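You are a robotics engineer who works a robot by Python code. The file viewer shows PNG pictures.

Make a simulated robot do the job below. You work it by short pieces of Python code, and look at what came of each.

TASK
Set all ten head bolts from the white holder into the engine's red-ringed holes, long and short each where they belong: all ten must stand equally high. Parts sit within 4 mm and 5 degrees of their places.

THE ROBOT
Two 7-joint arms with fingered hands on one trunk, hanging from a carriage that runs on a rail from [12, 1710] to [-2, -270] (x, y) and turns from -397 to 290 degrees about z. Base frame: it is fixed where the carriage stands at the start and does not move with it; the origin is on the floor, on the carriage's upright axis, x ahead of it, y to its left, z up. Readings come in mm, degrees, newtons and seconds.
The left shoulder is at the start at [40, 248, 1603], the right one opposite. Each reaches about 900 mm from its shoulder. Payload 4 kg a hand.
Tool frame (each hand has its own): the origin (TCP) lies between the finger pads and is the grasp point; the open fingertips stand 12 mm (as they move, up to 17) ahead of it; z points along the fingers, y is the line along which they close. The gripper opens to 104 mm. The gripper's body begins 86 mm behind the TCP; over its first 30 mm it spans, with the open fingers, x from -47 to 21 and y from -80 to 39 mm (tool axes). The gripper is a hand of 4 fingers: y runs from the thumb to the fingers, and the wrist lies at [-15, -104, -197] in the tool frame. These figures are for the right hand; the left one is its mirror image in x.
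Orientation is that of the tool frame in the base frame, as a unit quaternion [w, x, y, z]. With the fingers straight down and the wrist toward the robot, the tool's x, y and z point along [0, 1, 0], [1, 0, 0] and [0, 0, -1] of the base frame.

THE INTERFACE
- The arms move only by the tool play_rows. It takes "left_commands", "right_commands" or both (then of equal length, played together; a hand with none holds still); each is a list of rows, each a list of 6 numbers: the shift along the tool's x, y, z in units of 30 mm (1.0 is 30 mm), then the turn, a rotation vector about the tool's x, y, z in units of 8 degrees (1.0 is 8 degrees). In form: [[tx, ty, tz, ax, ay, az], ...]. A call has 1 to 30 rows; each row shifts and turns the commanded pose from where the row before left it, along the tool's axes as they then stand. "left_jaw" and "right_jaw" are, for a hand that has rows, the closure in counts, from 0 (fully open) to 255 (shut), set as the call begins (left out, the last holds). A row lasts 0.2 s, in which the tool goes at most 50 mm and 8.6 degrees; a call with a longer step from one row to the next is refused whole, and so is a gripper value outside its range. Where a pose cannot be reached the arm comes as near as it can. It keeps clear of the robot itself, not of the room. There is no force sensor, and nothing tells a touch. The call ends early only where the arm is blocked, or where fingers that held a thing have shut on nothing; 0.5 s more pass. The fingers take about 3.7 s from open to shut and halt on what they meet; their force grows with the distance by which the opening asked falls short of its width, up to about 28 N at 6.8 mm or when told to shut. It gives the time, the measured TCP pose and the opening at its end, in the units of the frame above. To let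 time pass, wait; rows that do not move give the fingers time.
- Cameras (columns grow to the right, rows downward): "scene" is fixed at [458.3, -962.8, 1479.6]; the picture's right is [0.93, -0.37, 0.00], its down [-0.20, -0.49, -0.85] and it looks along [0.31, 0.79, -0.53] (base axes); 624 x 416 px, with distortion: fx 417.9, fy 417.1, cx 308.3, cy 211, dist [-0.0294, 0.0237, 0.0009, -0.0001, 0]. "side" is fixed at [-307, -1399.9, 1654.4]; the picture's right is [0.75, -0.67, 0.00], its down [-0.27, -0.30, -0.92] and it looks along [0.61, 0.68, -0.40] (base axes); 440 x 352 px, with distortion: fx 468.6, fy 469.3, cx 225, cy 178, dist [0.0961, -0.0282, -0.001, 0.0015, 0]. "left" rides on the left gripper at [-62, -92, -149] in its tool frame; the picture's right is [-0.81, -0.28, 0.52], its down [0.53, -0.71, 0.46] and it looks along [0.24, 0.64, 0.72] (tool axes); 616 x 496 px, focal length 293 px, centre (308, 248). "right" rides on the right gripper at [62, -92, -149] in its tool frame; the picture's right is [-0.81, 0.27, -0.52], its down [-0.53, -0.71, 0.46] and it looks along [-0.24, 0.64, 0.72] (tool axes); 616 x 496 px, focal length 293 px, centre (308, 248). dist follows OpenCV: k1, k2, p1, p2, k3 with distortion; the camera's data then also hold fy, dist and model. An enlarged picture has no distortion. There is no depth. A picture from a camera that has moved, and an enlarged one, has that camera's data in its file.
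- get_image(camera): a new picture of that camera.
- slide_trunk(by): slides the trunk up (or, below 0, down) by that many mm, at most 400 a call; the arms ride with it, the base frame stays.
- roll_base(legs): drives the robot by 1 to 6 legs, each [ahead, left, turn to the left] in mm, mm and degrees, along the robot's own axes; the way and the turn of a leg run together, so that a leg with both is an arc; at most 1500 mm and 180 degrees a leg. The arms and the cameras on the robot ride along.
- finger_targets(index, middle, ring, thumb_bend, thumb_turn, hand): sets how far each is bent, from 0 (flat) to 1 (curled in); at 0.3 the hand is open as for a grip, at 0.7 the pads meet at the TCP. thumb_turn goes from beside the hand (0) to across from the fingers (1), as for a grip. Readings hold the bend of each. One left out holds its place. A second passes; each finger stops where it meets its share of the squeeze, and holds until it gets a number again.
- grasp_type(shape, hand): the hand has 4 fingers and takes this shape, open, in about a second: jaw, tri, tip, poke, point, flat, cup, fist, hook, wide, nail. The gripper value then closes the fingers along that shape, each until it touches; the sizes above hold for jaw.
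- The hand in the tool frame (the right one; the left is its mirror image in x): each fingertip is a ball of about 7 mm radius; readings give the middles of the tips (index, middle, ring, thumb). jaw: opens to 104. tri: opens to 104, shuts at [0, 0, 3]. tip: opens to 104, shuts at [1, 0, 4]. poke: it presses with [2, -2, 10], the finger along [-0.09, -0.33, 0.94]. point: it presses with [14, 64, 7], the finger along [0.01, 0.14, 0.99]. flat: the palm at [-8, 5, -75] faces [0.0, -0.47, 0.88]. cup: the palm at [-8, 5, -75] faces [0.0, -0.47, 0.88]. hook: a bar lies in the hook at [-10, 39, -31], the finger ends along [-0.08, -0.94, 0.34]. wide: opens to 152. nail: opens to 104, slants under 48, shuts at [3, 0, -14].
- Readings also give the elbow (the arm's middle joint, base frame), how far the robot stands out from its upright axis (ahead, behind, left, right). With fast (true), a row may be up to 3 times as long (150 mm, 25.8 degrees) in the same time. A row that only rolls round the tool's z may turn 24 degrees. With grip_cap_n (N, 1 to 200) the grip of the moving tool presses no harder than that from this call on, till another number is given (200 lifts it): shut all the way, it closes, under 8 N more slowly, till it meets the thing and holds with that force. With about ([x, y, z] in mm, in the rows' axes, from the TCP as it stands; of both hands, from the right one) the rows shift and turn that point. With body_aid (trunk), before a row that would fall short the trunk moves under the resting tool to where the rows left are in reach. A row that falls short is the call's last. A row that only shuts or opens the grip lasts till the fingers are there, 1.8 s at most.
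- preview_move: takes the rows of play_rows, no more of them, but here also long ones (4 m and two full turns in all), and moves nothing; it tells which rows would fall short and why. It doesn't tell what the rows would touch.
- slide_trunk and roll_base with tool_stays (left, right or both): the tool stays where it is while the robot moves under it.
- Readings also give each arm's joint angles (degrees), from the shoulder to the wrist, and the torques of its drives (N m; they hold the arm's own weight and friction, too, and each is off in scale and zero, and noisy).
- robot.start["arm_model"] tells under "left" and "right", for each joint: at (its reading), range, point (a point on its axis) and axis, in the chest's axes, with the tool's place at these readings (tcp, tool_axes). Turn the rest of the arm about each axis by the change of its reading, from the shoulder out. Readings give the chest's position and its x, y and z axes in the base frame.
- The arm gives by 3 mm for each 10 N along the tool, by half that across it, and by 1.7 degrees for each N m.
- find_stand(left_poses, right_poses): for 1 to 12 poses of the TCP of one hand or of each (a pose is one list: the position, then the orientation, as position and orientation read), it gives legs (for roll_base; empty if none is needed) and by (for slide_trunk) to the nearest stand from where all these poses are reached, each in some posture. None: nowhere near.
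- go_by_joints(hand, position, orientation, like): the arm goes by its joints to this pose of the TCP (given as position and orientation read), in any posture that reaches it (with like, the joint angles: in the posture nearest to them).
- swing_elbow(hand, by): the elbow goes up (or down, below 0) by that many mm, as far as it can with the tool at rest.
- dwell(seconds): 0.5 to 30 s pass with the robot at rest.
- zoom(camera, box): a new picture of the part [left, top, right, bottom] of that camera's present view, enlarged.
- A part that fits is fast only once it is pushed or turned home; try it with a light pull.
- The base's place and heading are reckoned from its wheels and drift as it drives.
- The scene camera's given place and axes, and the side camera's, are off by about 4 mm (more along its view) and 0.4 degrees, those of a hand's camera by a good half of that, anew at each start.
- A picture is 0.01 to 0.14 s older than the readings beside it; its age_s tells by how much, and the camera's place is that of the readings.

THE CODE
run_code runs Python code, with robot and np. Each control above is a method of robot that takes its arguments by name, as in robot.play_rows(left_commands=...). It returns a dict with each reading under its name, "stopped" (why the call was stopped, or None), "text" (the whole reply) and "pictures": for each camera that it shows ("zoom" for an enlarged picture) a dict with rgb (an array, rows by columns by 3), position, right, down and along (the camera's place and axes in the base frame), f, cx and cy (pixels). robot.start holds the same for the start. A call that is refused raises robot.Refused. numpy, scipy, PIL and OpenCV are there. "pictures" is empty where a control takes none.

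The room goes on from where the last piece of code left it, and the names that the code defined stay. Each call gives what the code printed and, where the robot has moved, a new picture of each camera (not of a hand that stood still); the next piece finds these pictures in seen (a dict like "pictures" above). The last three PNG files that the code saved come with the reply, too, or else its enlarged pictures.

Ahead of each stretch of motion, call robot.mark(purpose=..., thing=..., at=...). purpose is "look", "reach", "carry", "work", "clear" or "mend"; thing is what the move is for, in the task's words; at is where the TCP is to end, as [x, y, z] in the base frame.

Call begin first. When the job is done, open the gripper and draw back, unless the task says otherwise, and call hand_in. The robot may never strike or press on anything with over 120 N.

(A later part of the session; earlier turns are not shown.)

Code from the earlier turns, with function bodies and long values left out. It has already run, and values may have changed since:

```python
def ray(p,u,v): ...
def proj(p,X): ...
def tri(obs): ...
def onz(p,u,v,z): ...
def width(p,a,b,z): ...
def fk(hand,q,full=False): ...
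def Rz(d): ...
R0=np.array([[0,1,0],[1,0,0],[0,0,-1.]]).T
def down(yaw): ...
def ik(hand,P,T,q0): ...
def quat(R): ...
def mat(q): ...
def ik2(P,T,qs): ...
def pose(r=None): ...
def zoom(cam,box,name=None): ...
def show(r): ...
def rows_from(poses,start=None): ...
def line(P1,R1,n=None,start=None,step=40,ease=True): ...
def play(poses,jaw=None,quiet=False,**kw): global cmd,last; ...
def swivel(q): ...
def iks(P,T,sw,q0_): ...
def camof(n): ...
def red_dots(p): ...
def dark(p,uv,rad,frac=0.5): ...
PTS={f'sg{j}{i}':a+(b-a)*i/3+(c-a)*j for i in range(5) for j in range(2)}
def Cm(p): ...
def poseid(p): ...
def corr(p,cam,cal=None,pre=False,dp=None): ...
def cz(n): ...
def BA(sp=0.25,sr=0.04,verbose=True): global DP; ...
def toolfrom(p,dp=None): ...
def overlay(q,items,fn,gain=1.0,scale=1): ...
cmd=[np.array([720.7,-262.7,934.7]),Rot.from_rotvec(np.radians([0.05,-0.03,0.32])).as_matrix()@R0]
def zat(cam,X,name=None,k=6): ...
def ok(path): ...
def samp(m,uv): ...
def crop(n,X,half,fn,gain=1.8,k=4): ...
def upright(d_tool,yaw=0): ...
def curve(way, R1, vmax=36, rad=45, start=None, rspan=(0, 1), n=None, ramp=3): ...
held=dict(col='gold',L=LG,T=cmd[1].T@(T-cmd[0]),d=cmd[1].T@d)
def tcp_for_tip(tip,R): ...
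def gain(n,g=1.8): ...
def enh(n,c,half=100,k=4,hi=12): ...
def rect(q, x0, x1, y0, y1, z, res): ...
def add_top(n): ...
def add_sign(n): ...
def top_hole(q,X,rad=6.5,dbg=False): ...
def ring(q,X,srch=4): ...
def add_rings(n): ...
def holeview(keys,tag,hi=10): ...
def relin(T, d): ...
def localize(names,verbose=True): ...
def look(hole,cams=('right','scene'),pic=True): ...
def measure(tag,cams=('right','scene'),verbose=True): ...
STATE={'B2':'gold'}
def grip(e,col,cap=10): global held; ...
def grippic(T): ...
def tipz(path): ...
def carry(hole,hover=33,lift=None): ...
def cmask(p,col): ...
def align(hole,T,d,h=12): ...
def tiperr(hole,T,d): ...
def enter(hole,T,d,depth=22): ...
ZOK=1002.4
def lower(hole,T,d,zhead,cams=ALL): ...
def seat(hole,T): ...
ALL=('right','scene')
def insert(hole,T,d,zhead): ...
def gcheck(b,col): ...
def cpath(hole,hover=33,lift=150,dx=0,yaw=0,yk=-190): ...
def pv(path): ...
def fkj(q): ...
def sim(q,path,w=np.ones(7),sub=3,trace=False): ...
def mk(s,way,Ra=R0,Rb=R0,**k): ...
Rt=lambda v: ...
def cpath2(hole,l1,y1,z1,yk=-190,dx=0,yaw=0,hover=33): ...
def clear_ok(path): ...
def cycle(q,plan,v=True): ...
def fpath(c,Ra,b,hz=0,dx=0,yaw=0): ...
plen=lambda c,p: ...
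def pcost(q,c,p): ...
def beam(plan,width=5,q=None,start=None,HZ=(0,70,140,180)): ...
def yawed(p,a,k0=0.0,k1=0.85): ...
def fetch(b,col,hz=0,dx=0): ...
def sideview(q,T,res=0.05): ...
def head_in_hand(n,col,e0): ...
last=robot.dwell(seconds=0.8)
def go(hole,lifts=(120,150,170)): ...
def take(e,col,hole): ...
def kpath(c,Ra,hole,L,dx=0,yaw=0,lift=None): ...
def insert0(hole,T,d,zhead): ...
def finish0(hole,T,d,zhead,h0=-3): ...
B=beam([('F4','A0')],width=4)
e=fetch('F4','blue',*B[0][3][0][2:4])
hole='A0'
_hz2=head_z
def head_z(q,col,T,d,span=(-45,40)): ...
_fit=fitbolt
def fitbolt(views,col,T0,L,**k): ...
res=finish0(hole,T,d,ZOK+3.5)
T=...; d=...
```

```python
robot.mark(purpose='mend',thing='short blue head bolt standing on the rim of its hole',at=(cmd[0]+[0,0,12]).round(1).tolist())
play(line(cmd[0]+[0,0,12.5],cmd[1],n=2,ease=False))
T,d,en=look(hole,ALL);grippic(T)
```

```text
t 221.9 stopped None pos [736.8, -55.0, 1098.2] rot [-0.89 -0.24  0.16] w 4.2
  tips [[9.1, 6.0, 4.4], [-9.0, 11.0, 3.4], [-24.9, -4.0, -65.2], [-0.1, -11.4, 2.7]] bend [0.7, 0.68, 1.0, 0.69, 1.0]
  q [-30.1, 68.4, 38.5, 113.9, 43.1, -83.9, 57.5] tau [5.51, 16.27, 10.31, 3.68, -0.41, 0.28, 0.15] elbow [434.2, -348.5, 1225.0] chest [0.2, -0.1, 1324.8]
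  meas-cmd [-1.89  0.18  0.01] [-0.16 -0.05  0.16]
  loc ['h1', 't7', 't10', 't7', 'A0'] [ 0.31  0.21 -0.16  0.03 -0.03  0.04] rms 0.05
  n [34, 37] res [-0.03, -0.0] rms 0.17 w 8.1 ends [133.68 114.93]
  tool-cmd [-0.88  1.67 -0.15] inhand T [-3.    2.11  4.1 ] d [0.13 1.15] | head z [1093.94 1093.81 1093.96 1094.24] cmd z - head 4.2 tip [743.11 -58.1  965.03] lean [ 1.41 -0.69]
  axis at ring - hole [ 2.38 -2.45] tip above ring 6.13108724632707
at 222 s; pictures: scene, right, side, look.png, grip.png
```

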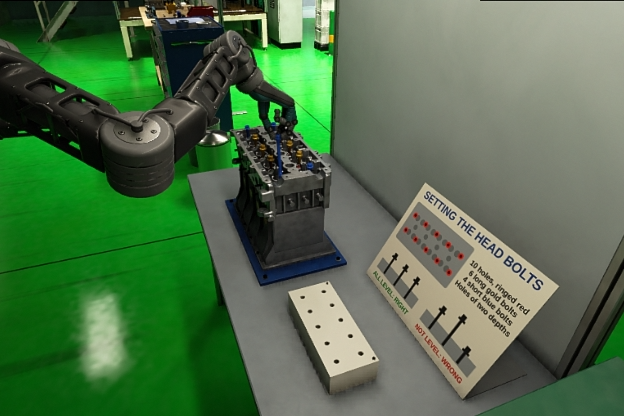

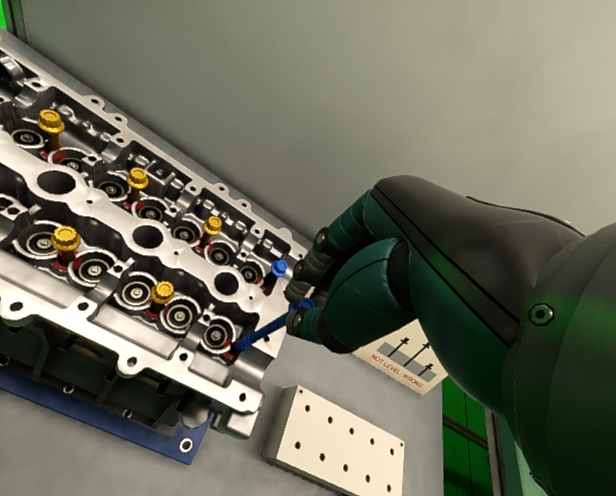

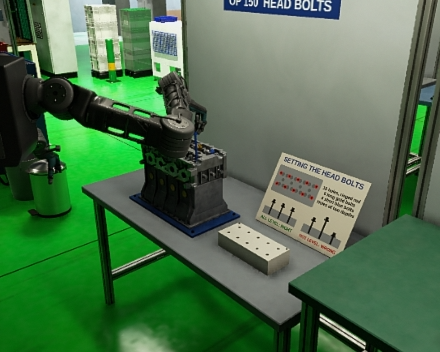

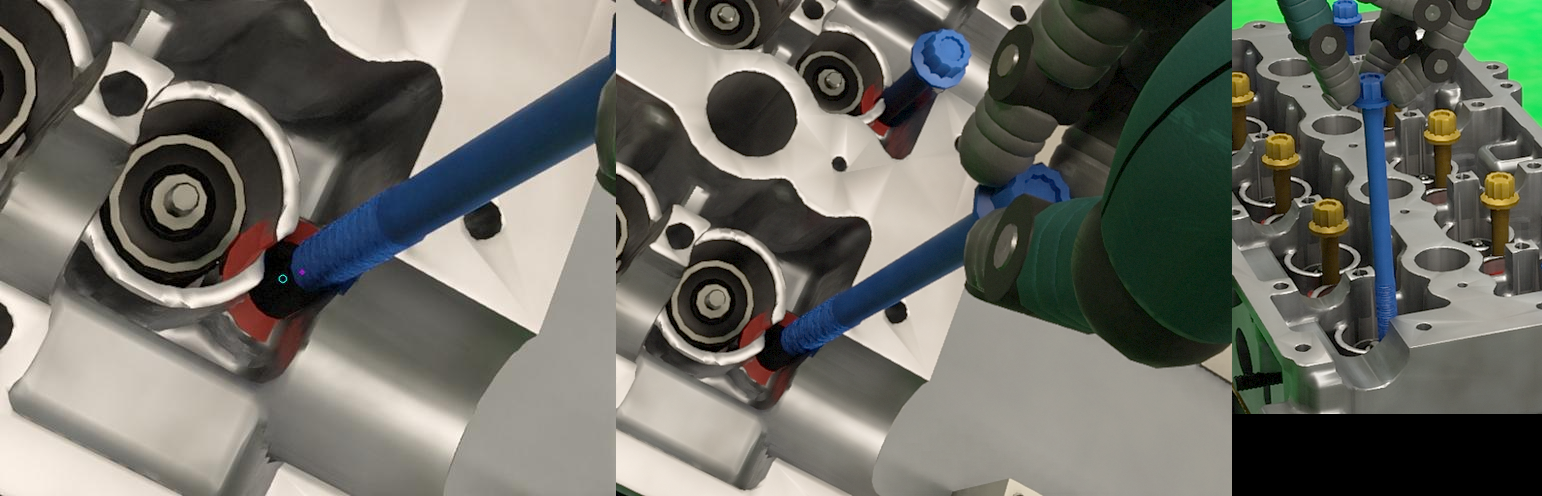

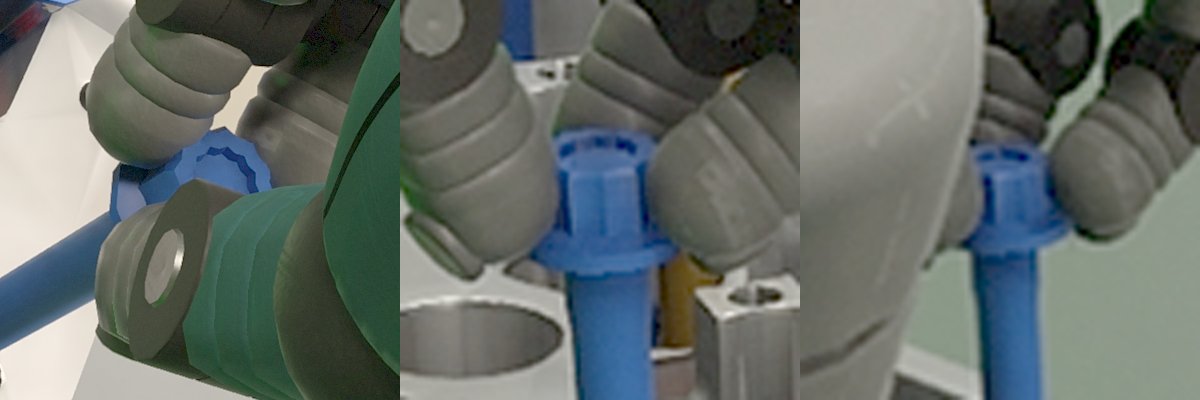

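```python
H=PTS[hole];good=False
for i in range(3):
    relin(T,d);Ru=upright(held['d']);play(line(tcp_for_tip(H+[0,0,4.5],Ru),Ru,n=3));T,d,en=look(hole,ALL)
    er=tiperr(hole,T,d);print('ERR',er)
    if fitbolt.good and np.linalg.norm(er)<1.6: good=True;break
if good:
    relin(T,d);R1=cmd[1];e_=np.r_[er*0.3,0]
    robot.mark(purpose='carry',thing='short blue head bolt to a red-ringed hole',at=(H+[-3,1,49]).round(1).tolist())
    play([(tcp_for_tip(H+e_+[0,0,z],R1),R1) for z in (1.5,-3,-8)]);T,d,en=look(hole,ALL)
    h=T[2]+held['L']*d[2]-H[2]
    if fitbolt.good and h<-5 and np.linalg.norm(tiperr(hole,T,d))<2.4:
        T,d,en=lower(hole,T,d,ZOK+3.5,ALL);print('LOWERED')
```

```text
t 222.8 stopped None pos [736.6, -53.3, 1097.0] rot [-0.24  1.38  0.24] w 2.8
  tips [[9.3, 6.4, 5.2], [-9.0, 11.0, 3.4], [-24.9, -4.0, -65.2], [-0.1, -11.4, 2.7]] bend [0.69, 0.68, 1.0, 0.69, 1.0]
  q [-29.5, 68.8, 38.1, 112.6, 45.0, -83.8, 57.0] tau [5.48, 16.0, 10.5, 3.96, -0.4, 0.3, 0.11] elbow [433.9, -349.9, 1225.1] chest [0.2, -0.0, 1324.9]
  meas-cmd [-3.13  1.1   0.35] [-0.2   0.16  0.25]
  loc ['h1', 't7', 't7', 'A0'] [ 1.49  0.42  0.06  0.05 -0.11  0.04] rms 0.07
  n [40, 38] res [-0.02, -0.02] rms 0.17 w 8.3 ends [132.94 117.29]
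  tool-cmd [-0.73  1.48 -0.06] inhand T [-2.56  2.17  4.57] d [-2.27  0.56] | head z [1091.92 1091.87 1091.97 1092.17] cmd z - head 4.67 tip [739.49 -61.22 963.12] lean [-0.71 -2.54]
  axis at ring - hole [-1.44 -5.68] tip above ring 4.219122016562551
ERR [-1.39 -5.5 ]
t 223.7 stopped None pos [736.8, -53.6, 1096.9] rot [ 2.43  0.49 -0.16] w 2.8
  tips [[9.3, 6.4, 5.2], [-9.0, 11.0, 3.4], [-24.9, -4.0, -65.2], [-0.1, -11.4, 2.7]] bend [0.69, 0.68, 1.0, 0.69, 1.0]
  q [-30.7, 66.8, 40.1, 113.4, 44.8, -82.2, 57.3] tau [4.81, 15.46, 10.54, 4.85, -0.51, 0.28, 0.2] elbow [428.2, -349.9, 1219.2] chest [0.1, -0.1, 1325.1]
  meas-cmd [-2.67  1.24 -0.19] [-0.07 -0.02 -0.16]
  loc ['h1', 'h2', 't7', 'h2', 't7', 'A0'] [-0.71  0.06 -0.08 -0.01  0.05  0.1 ] rms 0.07
  n [30, 41] res [0.0, -0.01] rms 0.16 w 8.2 ends [134.26 117.52]
  tool-cmd [-0.8   1.28 -0.49] inhand T [-2.71  2.38  3.66] d [-2.51  0.41] | head z [1092.7  1092.73 1092.78 1093.  ] cmd z - head 4.29 tip [740.49 -56.33 963.8 ] lean [-0.23 -0.1 ]
  axis at ring - hole [-0.41 -0.62] tip above ring 4.903412178351573
ERR [-0.39 -0.61]
t 224.6 stopped None pos [737.6, -53.2, 1085.2] rot [ 2.27  0.49 -0.32] w 2.8
  tips [[9.3, 6.4, 5.2], [-9.2, 10.8, 4.2], [-24.9, -4.0, -65.2], [0.0, -10.3, 3.1]] bend [0.68, 0.67, 1.0, 0.69, 1.0]
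  q [-30.9, 66.4, 38.5, 113.1, 43.7, -80.7, 57.9] tau [4.47, 15.15, 10.51, 4.27, -0.46, 0.39, 0.16] elbow [426.9, -353.7, 1214.4] chest [0.1, -0.0, 1325.1]
  meas-cmd [-2.14  1.21  1.01] [-0.24 -0.01 -0.32]
  loc ['h1', 'h2', 't7', 't10', 'h2', 't7', 'A0'] [-0.15 -0.18  1.36 -0.01 -0.02 -0.  ] rms 0.08
  n [31, 41] res [0.0, -0.01] rms 0.15 w 8.2 ends [125.96 106.81]
  tool-cmd [-1.01  2.08  0.7 ] inhand T [-2.95  2.57  3.78] d [-2.58 -0.41] | head z [1080.92 1081.   1080.9  1081.07] cmd z - head 3.22 tip [739.24 -55.78 951.99] lean [-0.9  -0.29]
  axis at ring - hole [-1.53 -0.03] tip above ring -6.909958229044491
t 226.5 stopped None pos [737.5, -53.3, 1009.7] rot [ 2.27  0.49 -0.32] w 3.5
  tips [[8.7, 6.9, 4.1], [-7.6, 10.6, 4.4], [-24.9, -4.0, -65.2], [-0.4, -11.3, 2.3]] bend [0.7, 0.67, 1.0, 0.69, 1.0]
  q [-32.0, 64.5, 29.3, 110.2, 37.7, -71.6, 62.0] tau [5.07, 14.93, 10.57, 4.99, -0.46, 0.45, 0.18] elbow [417.0, -349.8, 1201.6] chest [0.1, -0.1, 1325.2]
  meas-cmd [-2.64  1.31  0.58] [-0.24 -0.01 -0.32]
  loc ['h1', 't7', 'A1', 't10', 't7', 'A0'] [ 0.17  0.08  0.43  0.01 -0.05  0.01] rms 0.06
  n [0, 26] res [0.0, 0.01] rms 0.10 w 8.3 ends [ 94.11 101.64]
  tool-cmd [-1.78  2.03  0.05] inhand T [-1.33  0.52  3.49] d [-0.36  6.59] | head z [1005.83 1005.4 ] cmd z - head 3.5 tip [752.35 -49.39 877.4 ] lean [6.   1.94]
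  axis at ring - hole [2.89 3.55] tip above ring -81.49771979402124
LOWERED
at 226 s; pictures: scene, right, side, look.png
```

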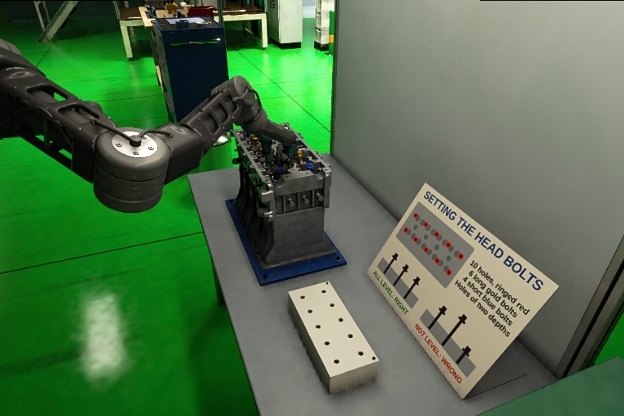

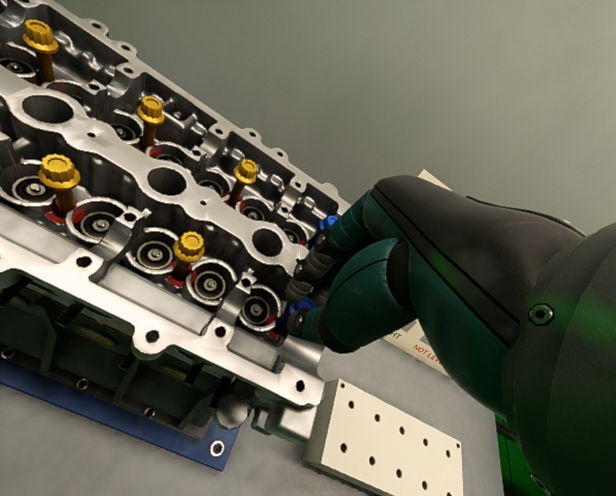

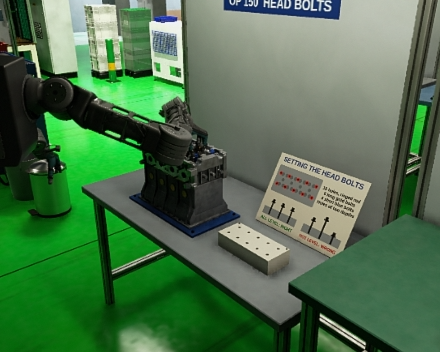

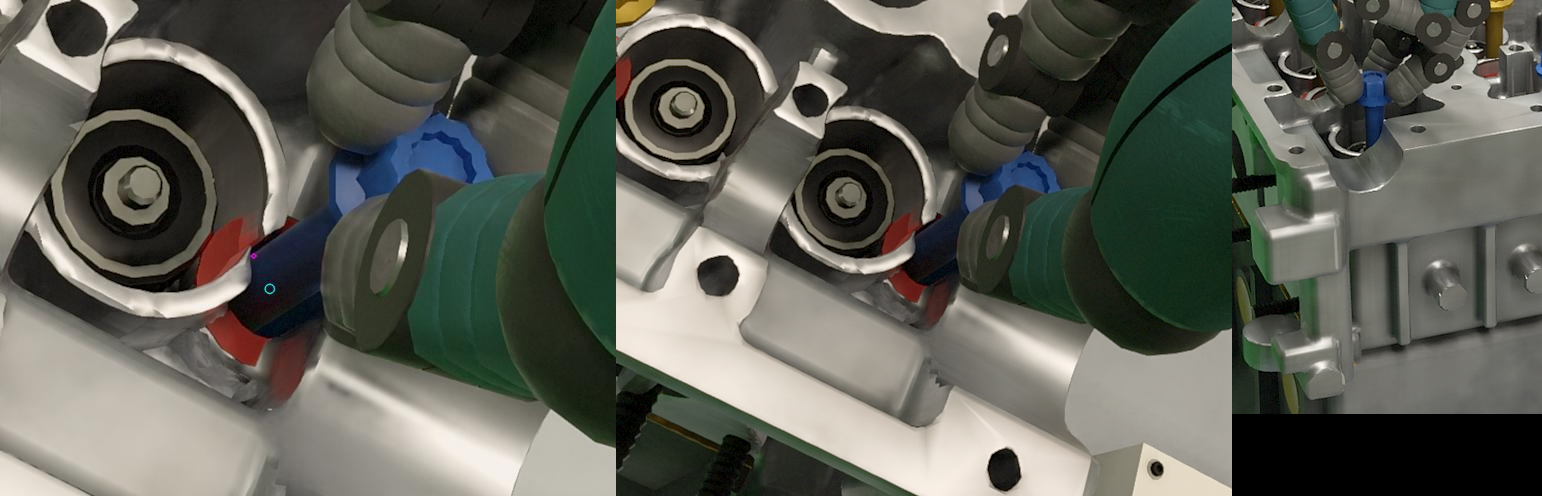

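```python
hz=seat(hole,PTS[hole]+[0,0,47])
end=np.array([690,-70,1150.])
path=curve([cmd[0]+[0,0,70],end],R0,vmax=30,rad=35,rspan=(0.25,1))
print(pcost(np.array(last['right_joint angles']),cmd[0],path)[:2])
if len(hz) and abs(hz.mean()-ZOK)<3.5 and ok(path):
    robot.mark(purpose='clear',thing='engine with its ten head bolts set',at=end.tolist())
    play(path,jaw=0)
    zat('scene',[783,90,1000],'s_fin',6);zat('side',[783,100,1000],'d_fin',5)
    zoom('right',[0,110,290,343],'r_fin');localize(['r_fin'])
    for n in ('s_fin','d_fin','r_fin'):
        overlay(cz(n),[(np.r_[PTS[k][:2],ZOK],1.0,(255,0,255)) for k in STATE],n+'.png',1.4,2)
    print(STATE)
```

```text
t 227.6 stopped None pos [737.5, -53.2, 1010.0] rot [ 2.35  0.41 -0.32] w 22.8
  tips [[9.1, 18.7, 4.1], [-7.6, 19.2, 3.8], [-24.6, -6.8, -57.4], [-0.6, -19.8, 2.9]] bend [0.6, 0.61, 0.96, 0.61, 1.0]
  q [-32.0, 64.5, 29.4, 110.2, 37.7, -71.6, 62.0] tau [4.6, 14.57, 10.16, 5.18, -0.37, 0.3, 0.11] elbow [417.0, -349.8, 1201.6] chest [0.1, -0.1, 1325.2]
  meas-cmd [-2.64  1.41  0.88] [-0.16 -0.09 -0.33]
SEATED head z [1002.95 1002.82 1001.67 1001.8 ]
(array([-32.19,  63.09,  50.57, 124.01,  45.84, -95.05,  54.67]), np.float64(19.952845388472426))
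t 229.7 stopped None pos [689.2, -69.3, 1150.5] rot [ 0.16  0.   -0.24] w 101.7
  tips [[9.2, 57.3, 3.2], [-8.0, 59.2, 3.9], [-24.8, -6.8, -55.3], [0.2, -60.1, 2.2]] bend [0.31, 0.3, 0.95, 0.33, 0.97]
  q [-32.6, 63.3, 50.8, 124.2, 45.9, -95.2, 55.1] tau [4.49, 14.76, 8.92, 3.84, -0.35, 0.25, 0.2] elbow [413.1, -363.2, 1209.5] chest [0.5, -0.4, 1323.8]
  meas-cmd [-0.8  0.7  0.5] [ 0.16  0.   -0.24]
  loc ['h2', 'h3', 't1', 't2', 't5', 't6', 't7', 't10', 't20', 't30', 't31', 't32', 't33'] [-0.13 -0.09 -0.69 -0.09 -0.17 -0.  ] rms 0.08
{'B2': 'gold', 'B3': 'gold', 'A3': 'gold', 'A2': 'gold', 'B1': 'gold', 'A1': 'gold', 'B4': 'blue', 'A4': 'blue', 'B0': 'blue', 'A0': 'blue'}
at 230 s; pictures: scene, right, side, s_fin.png, d_fin.png, r_fin.png
```

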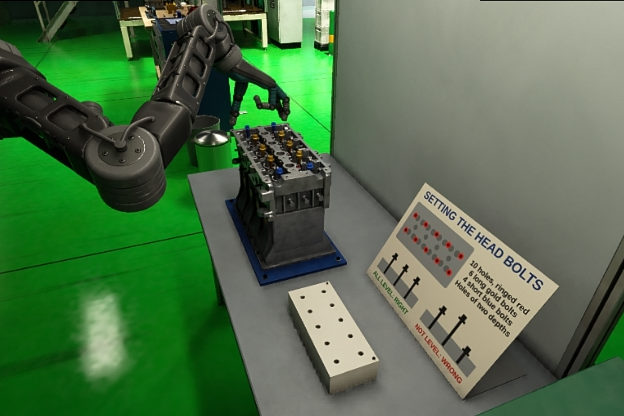

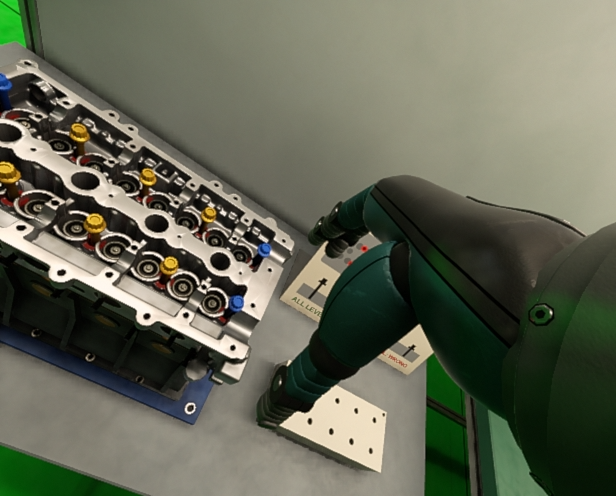

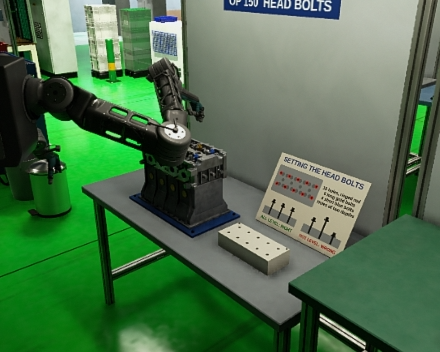

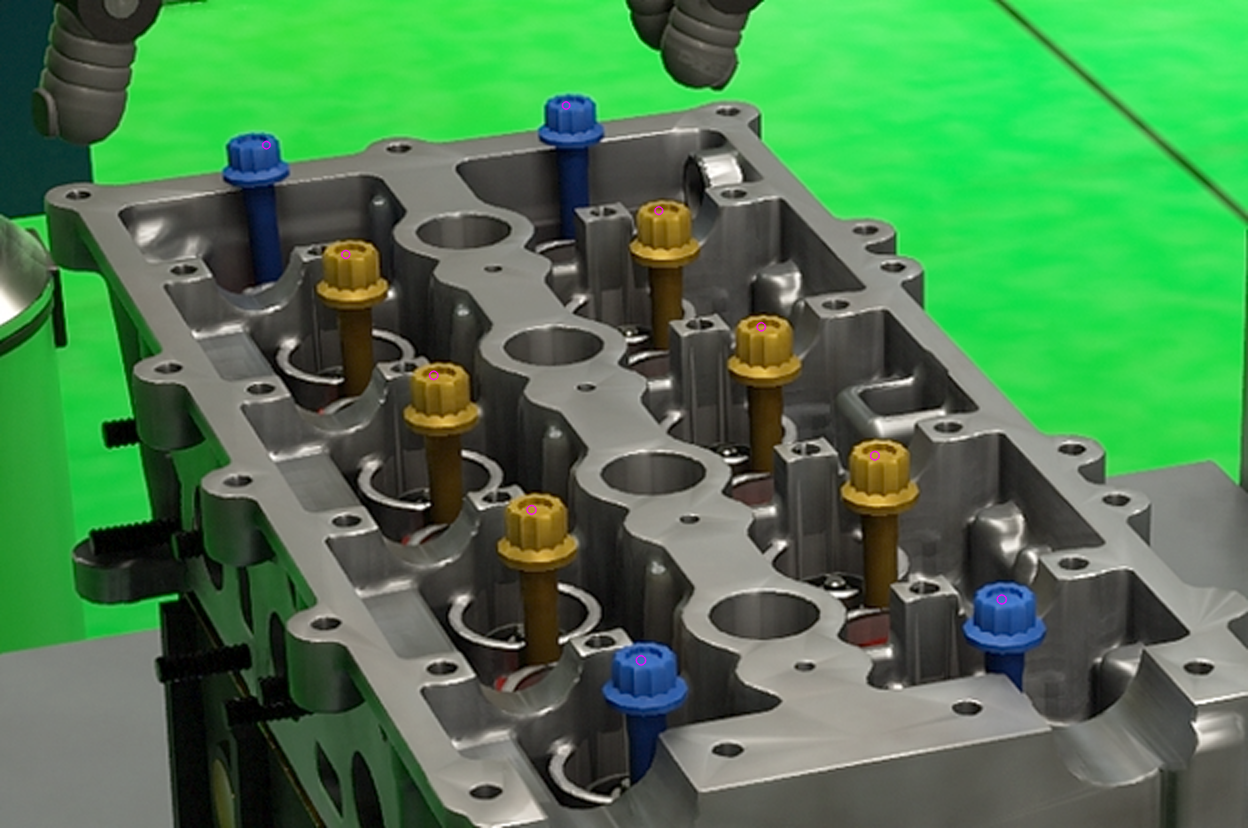

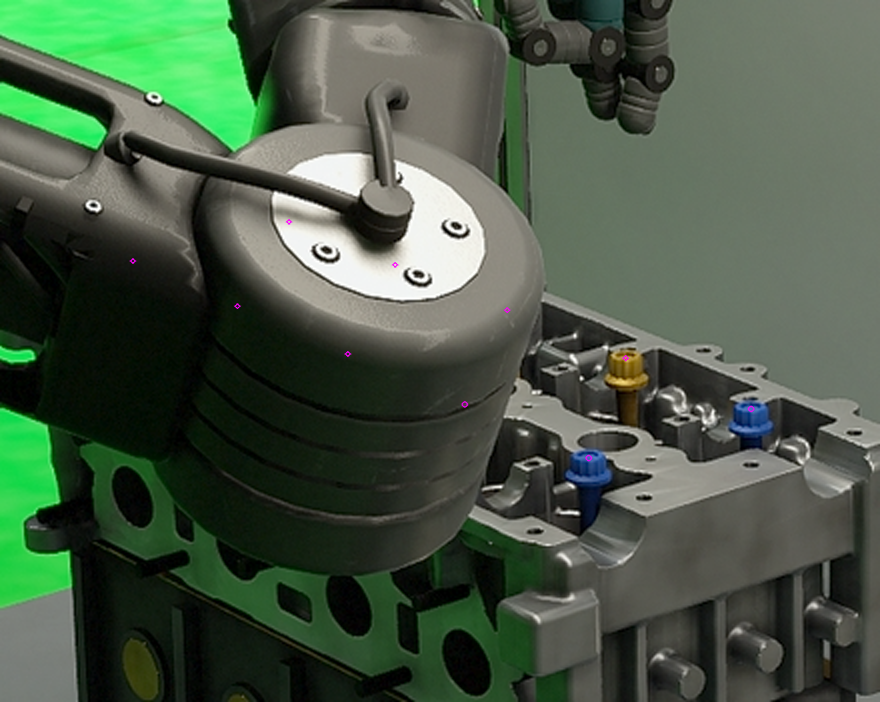

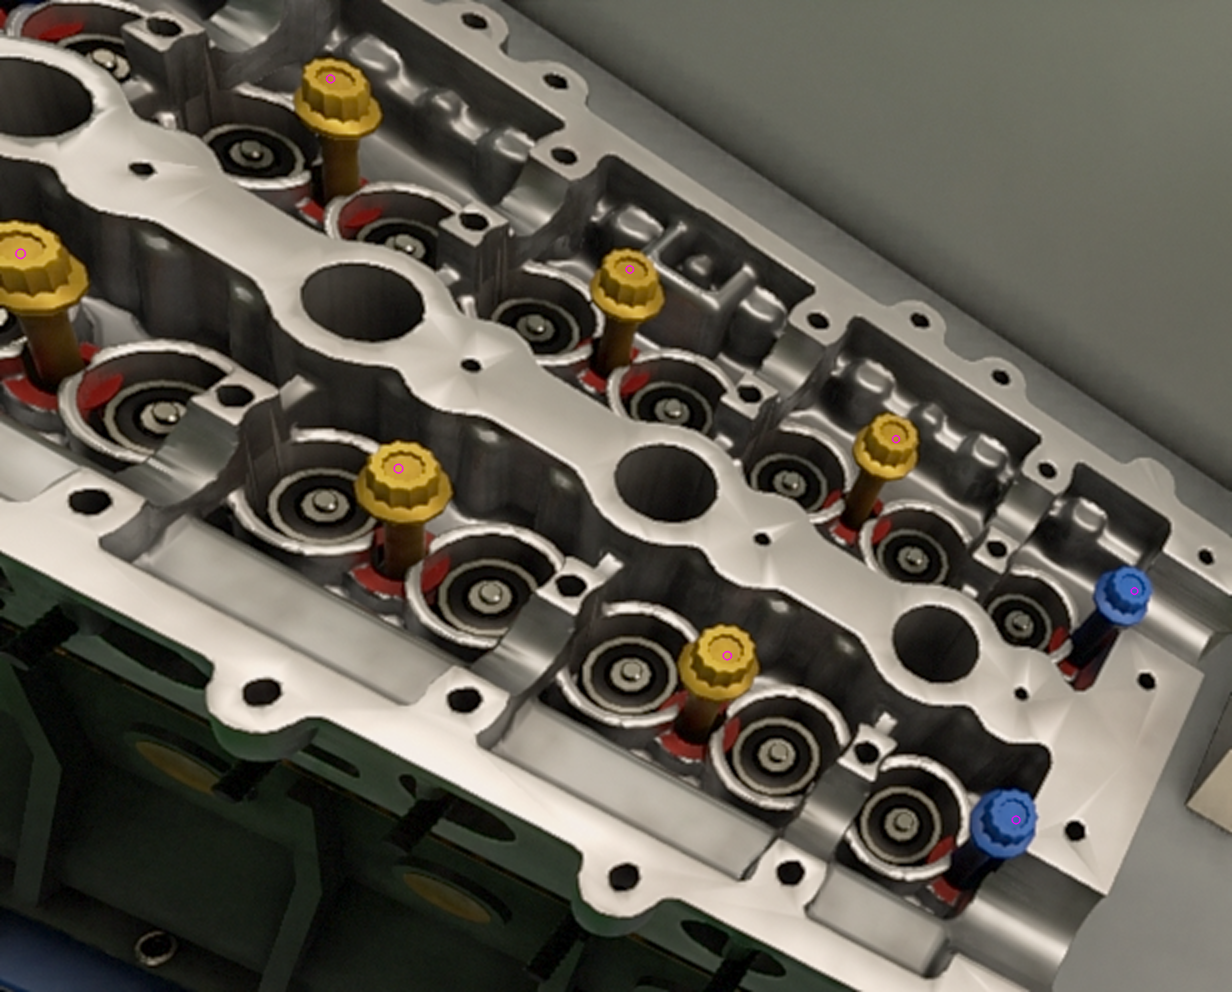

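Request:
hand_in()

```text
Handed in.
```

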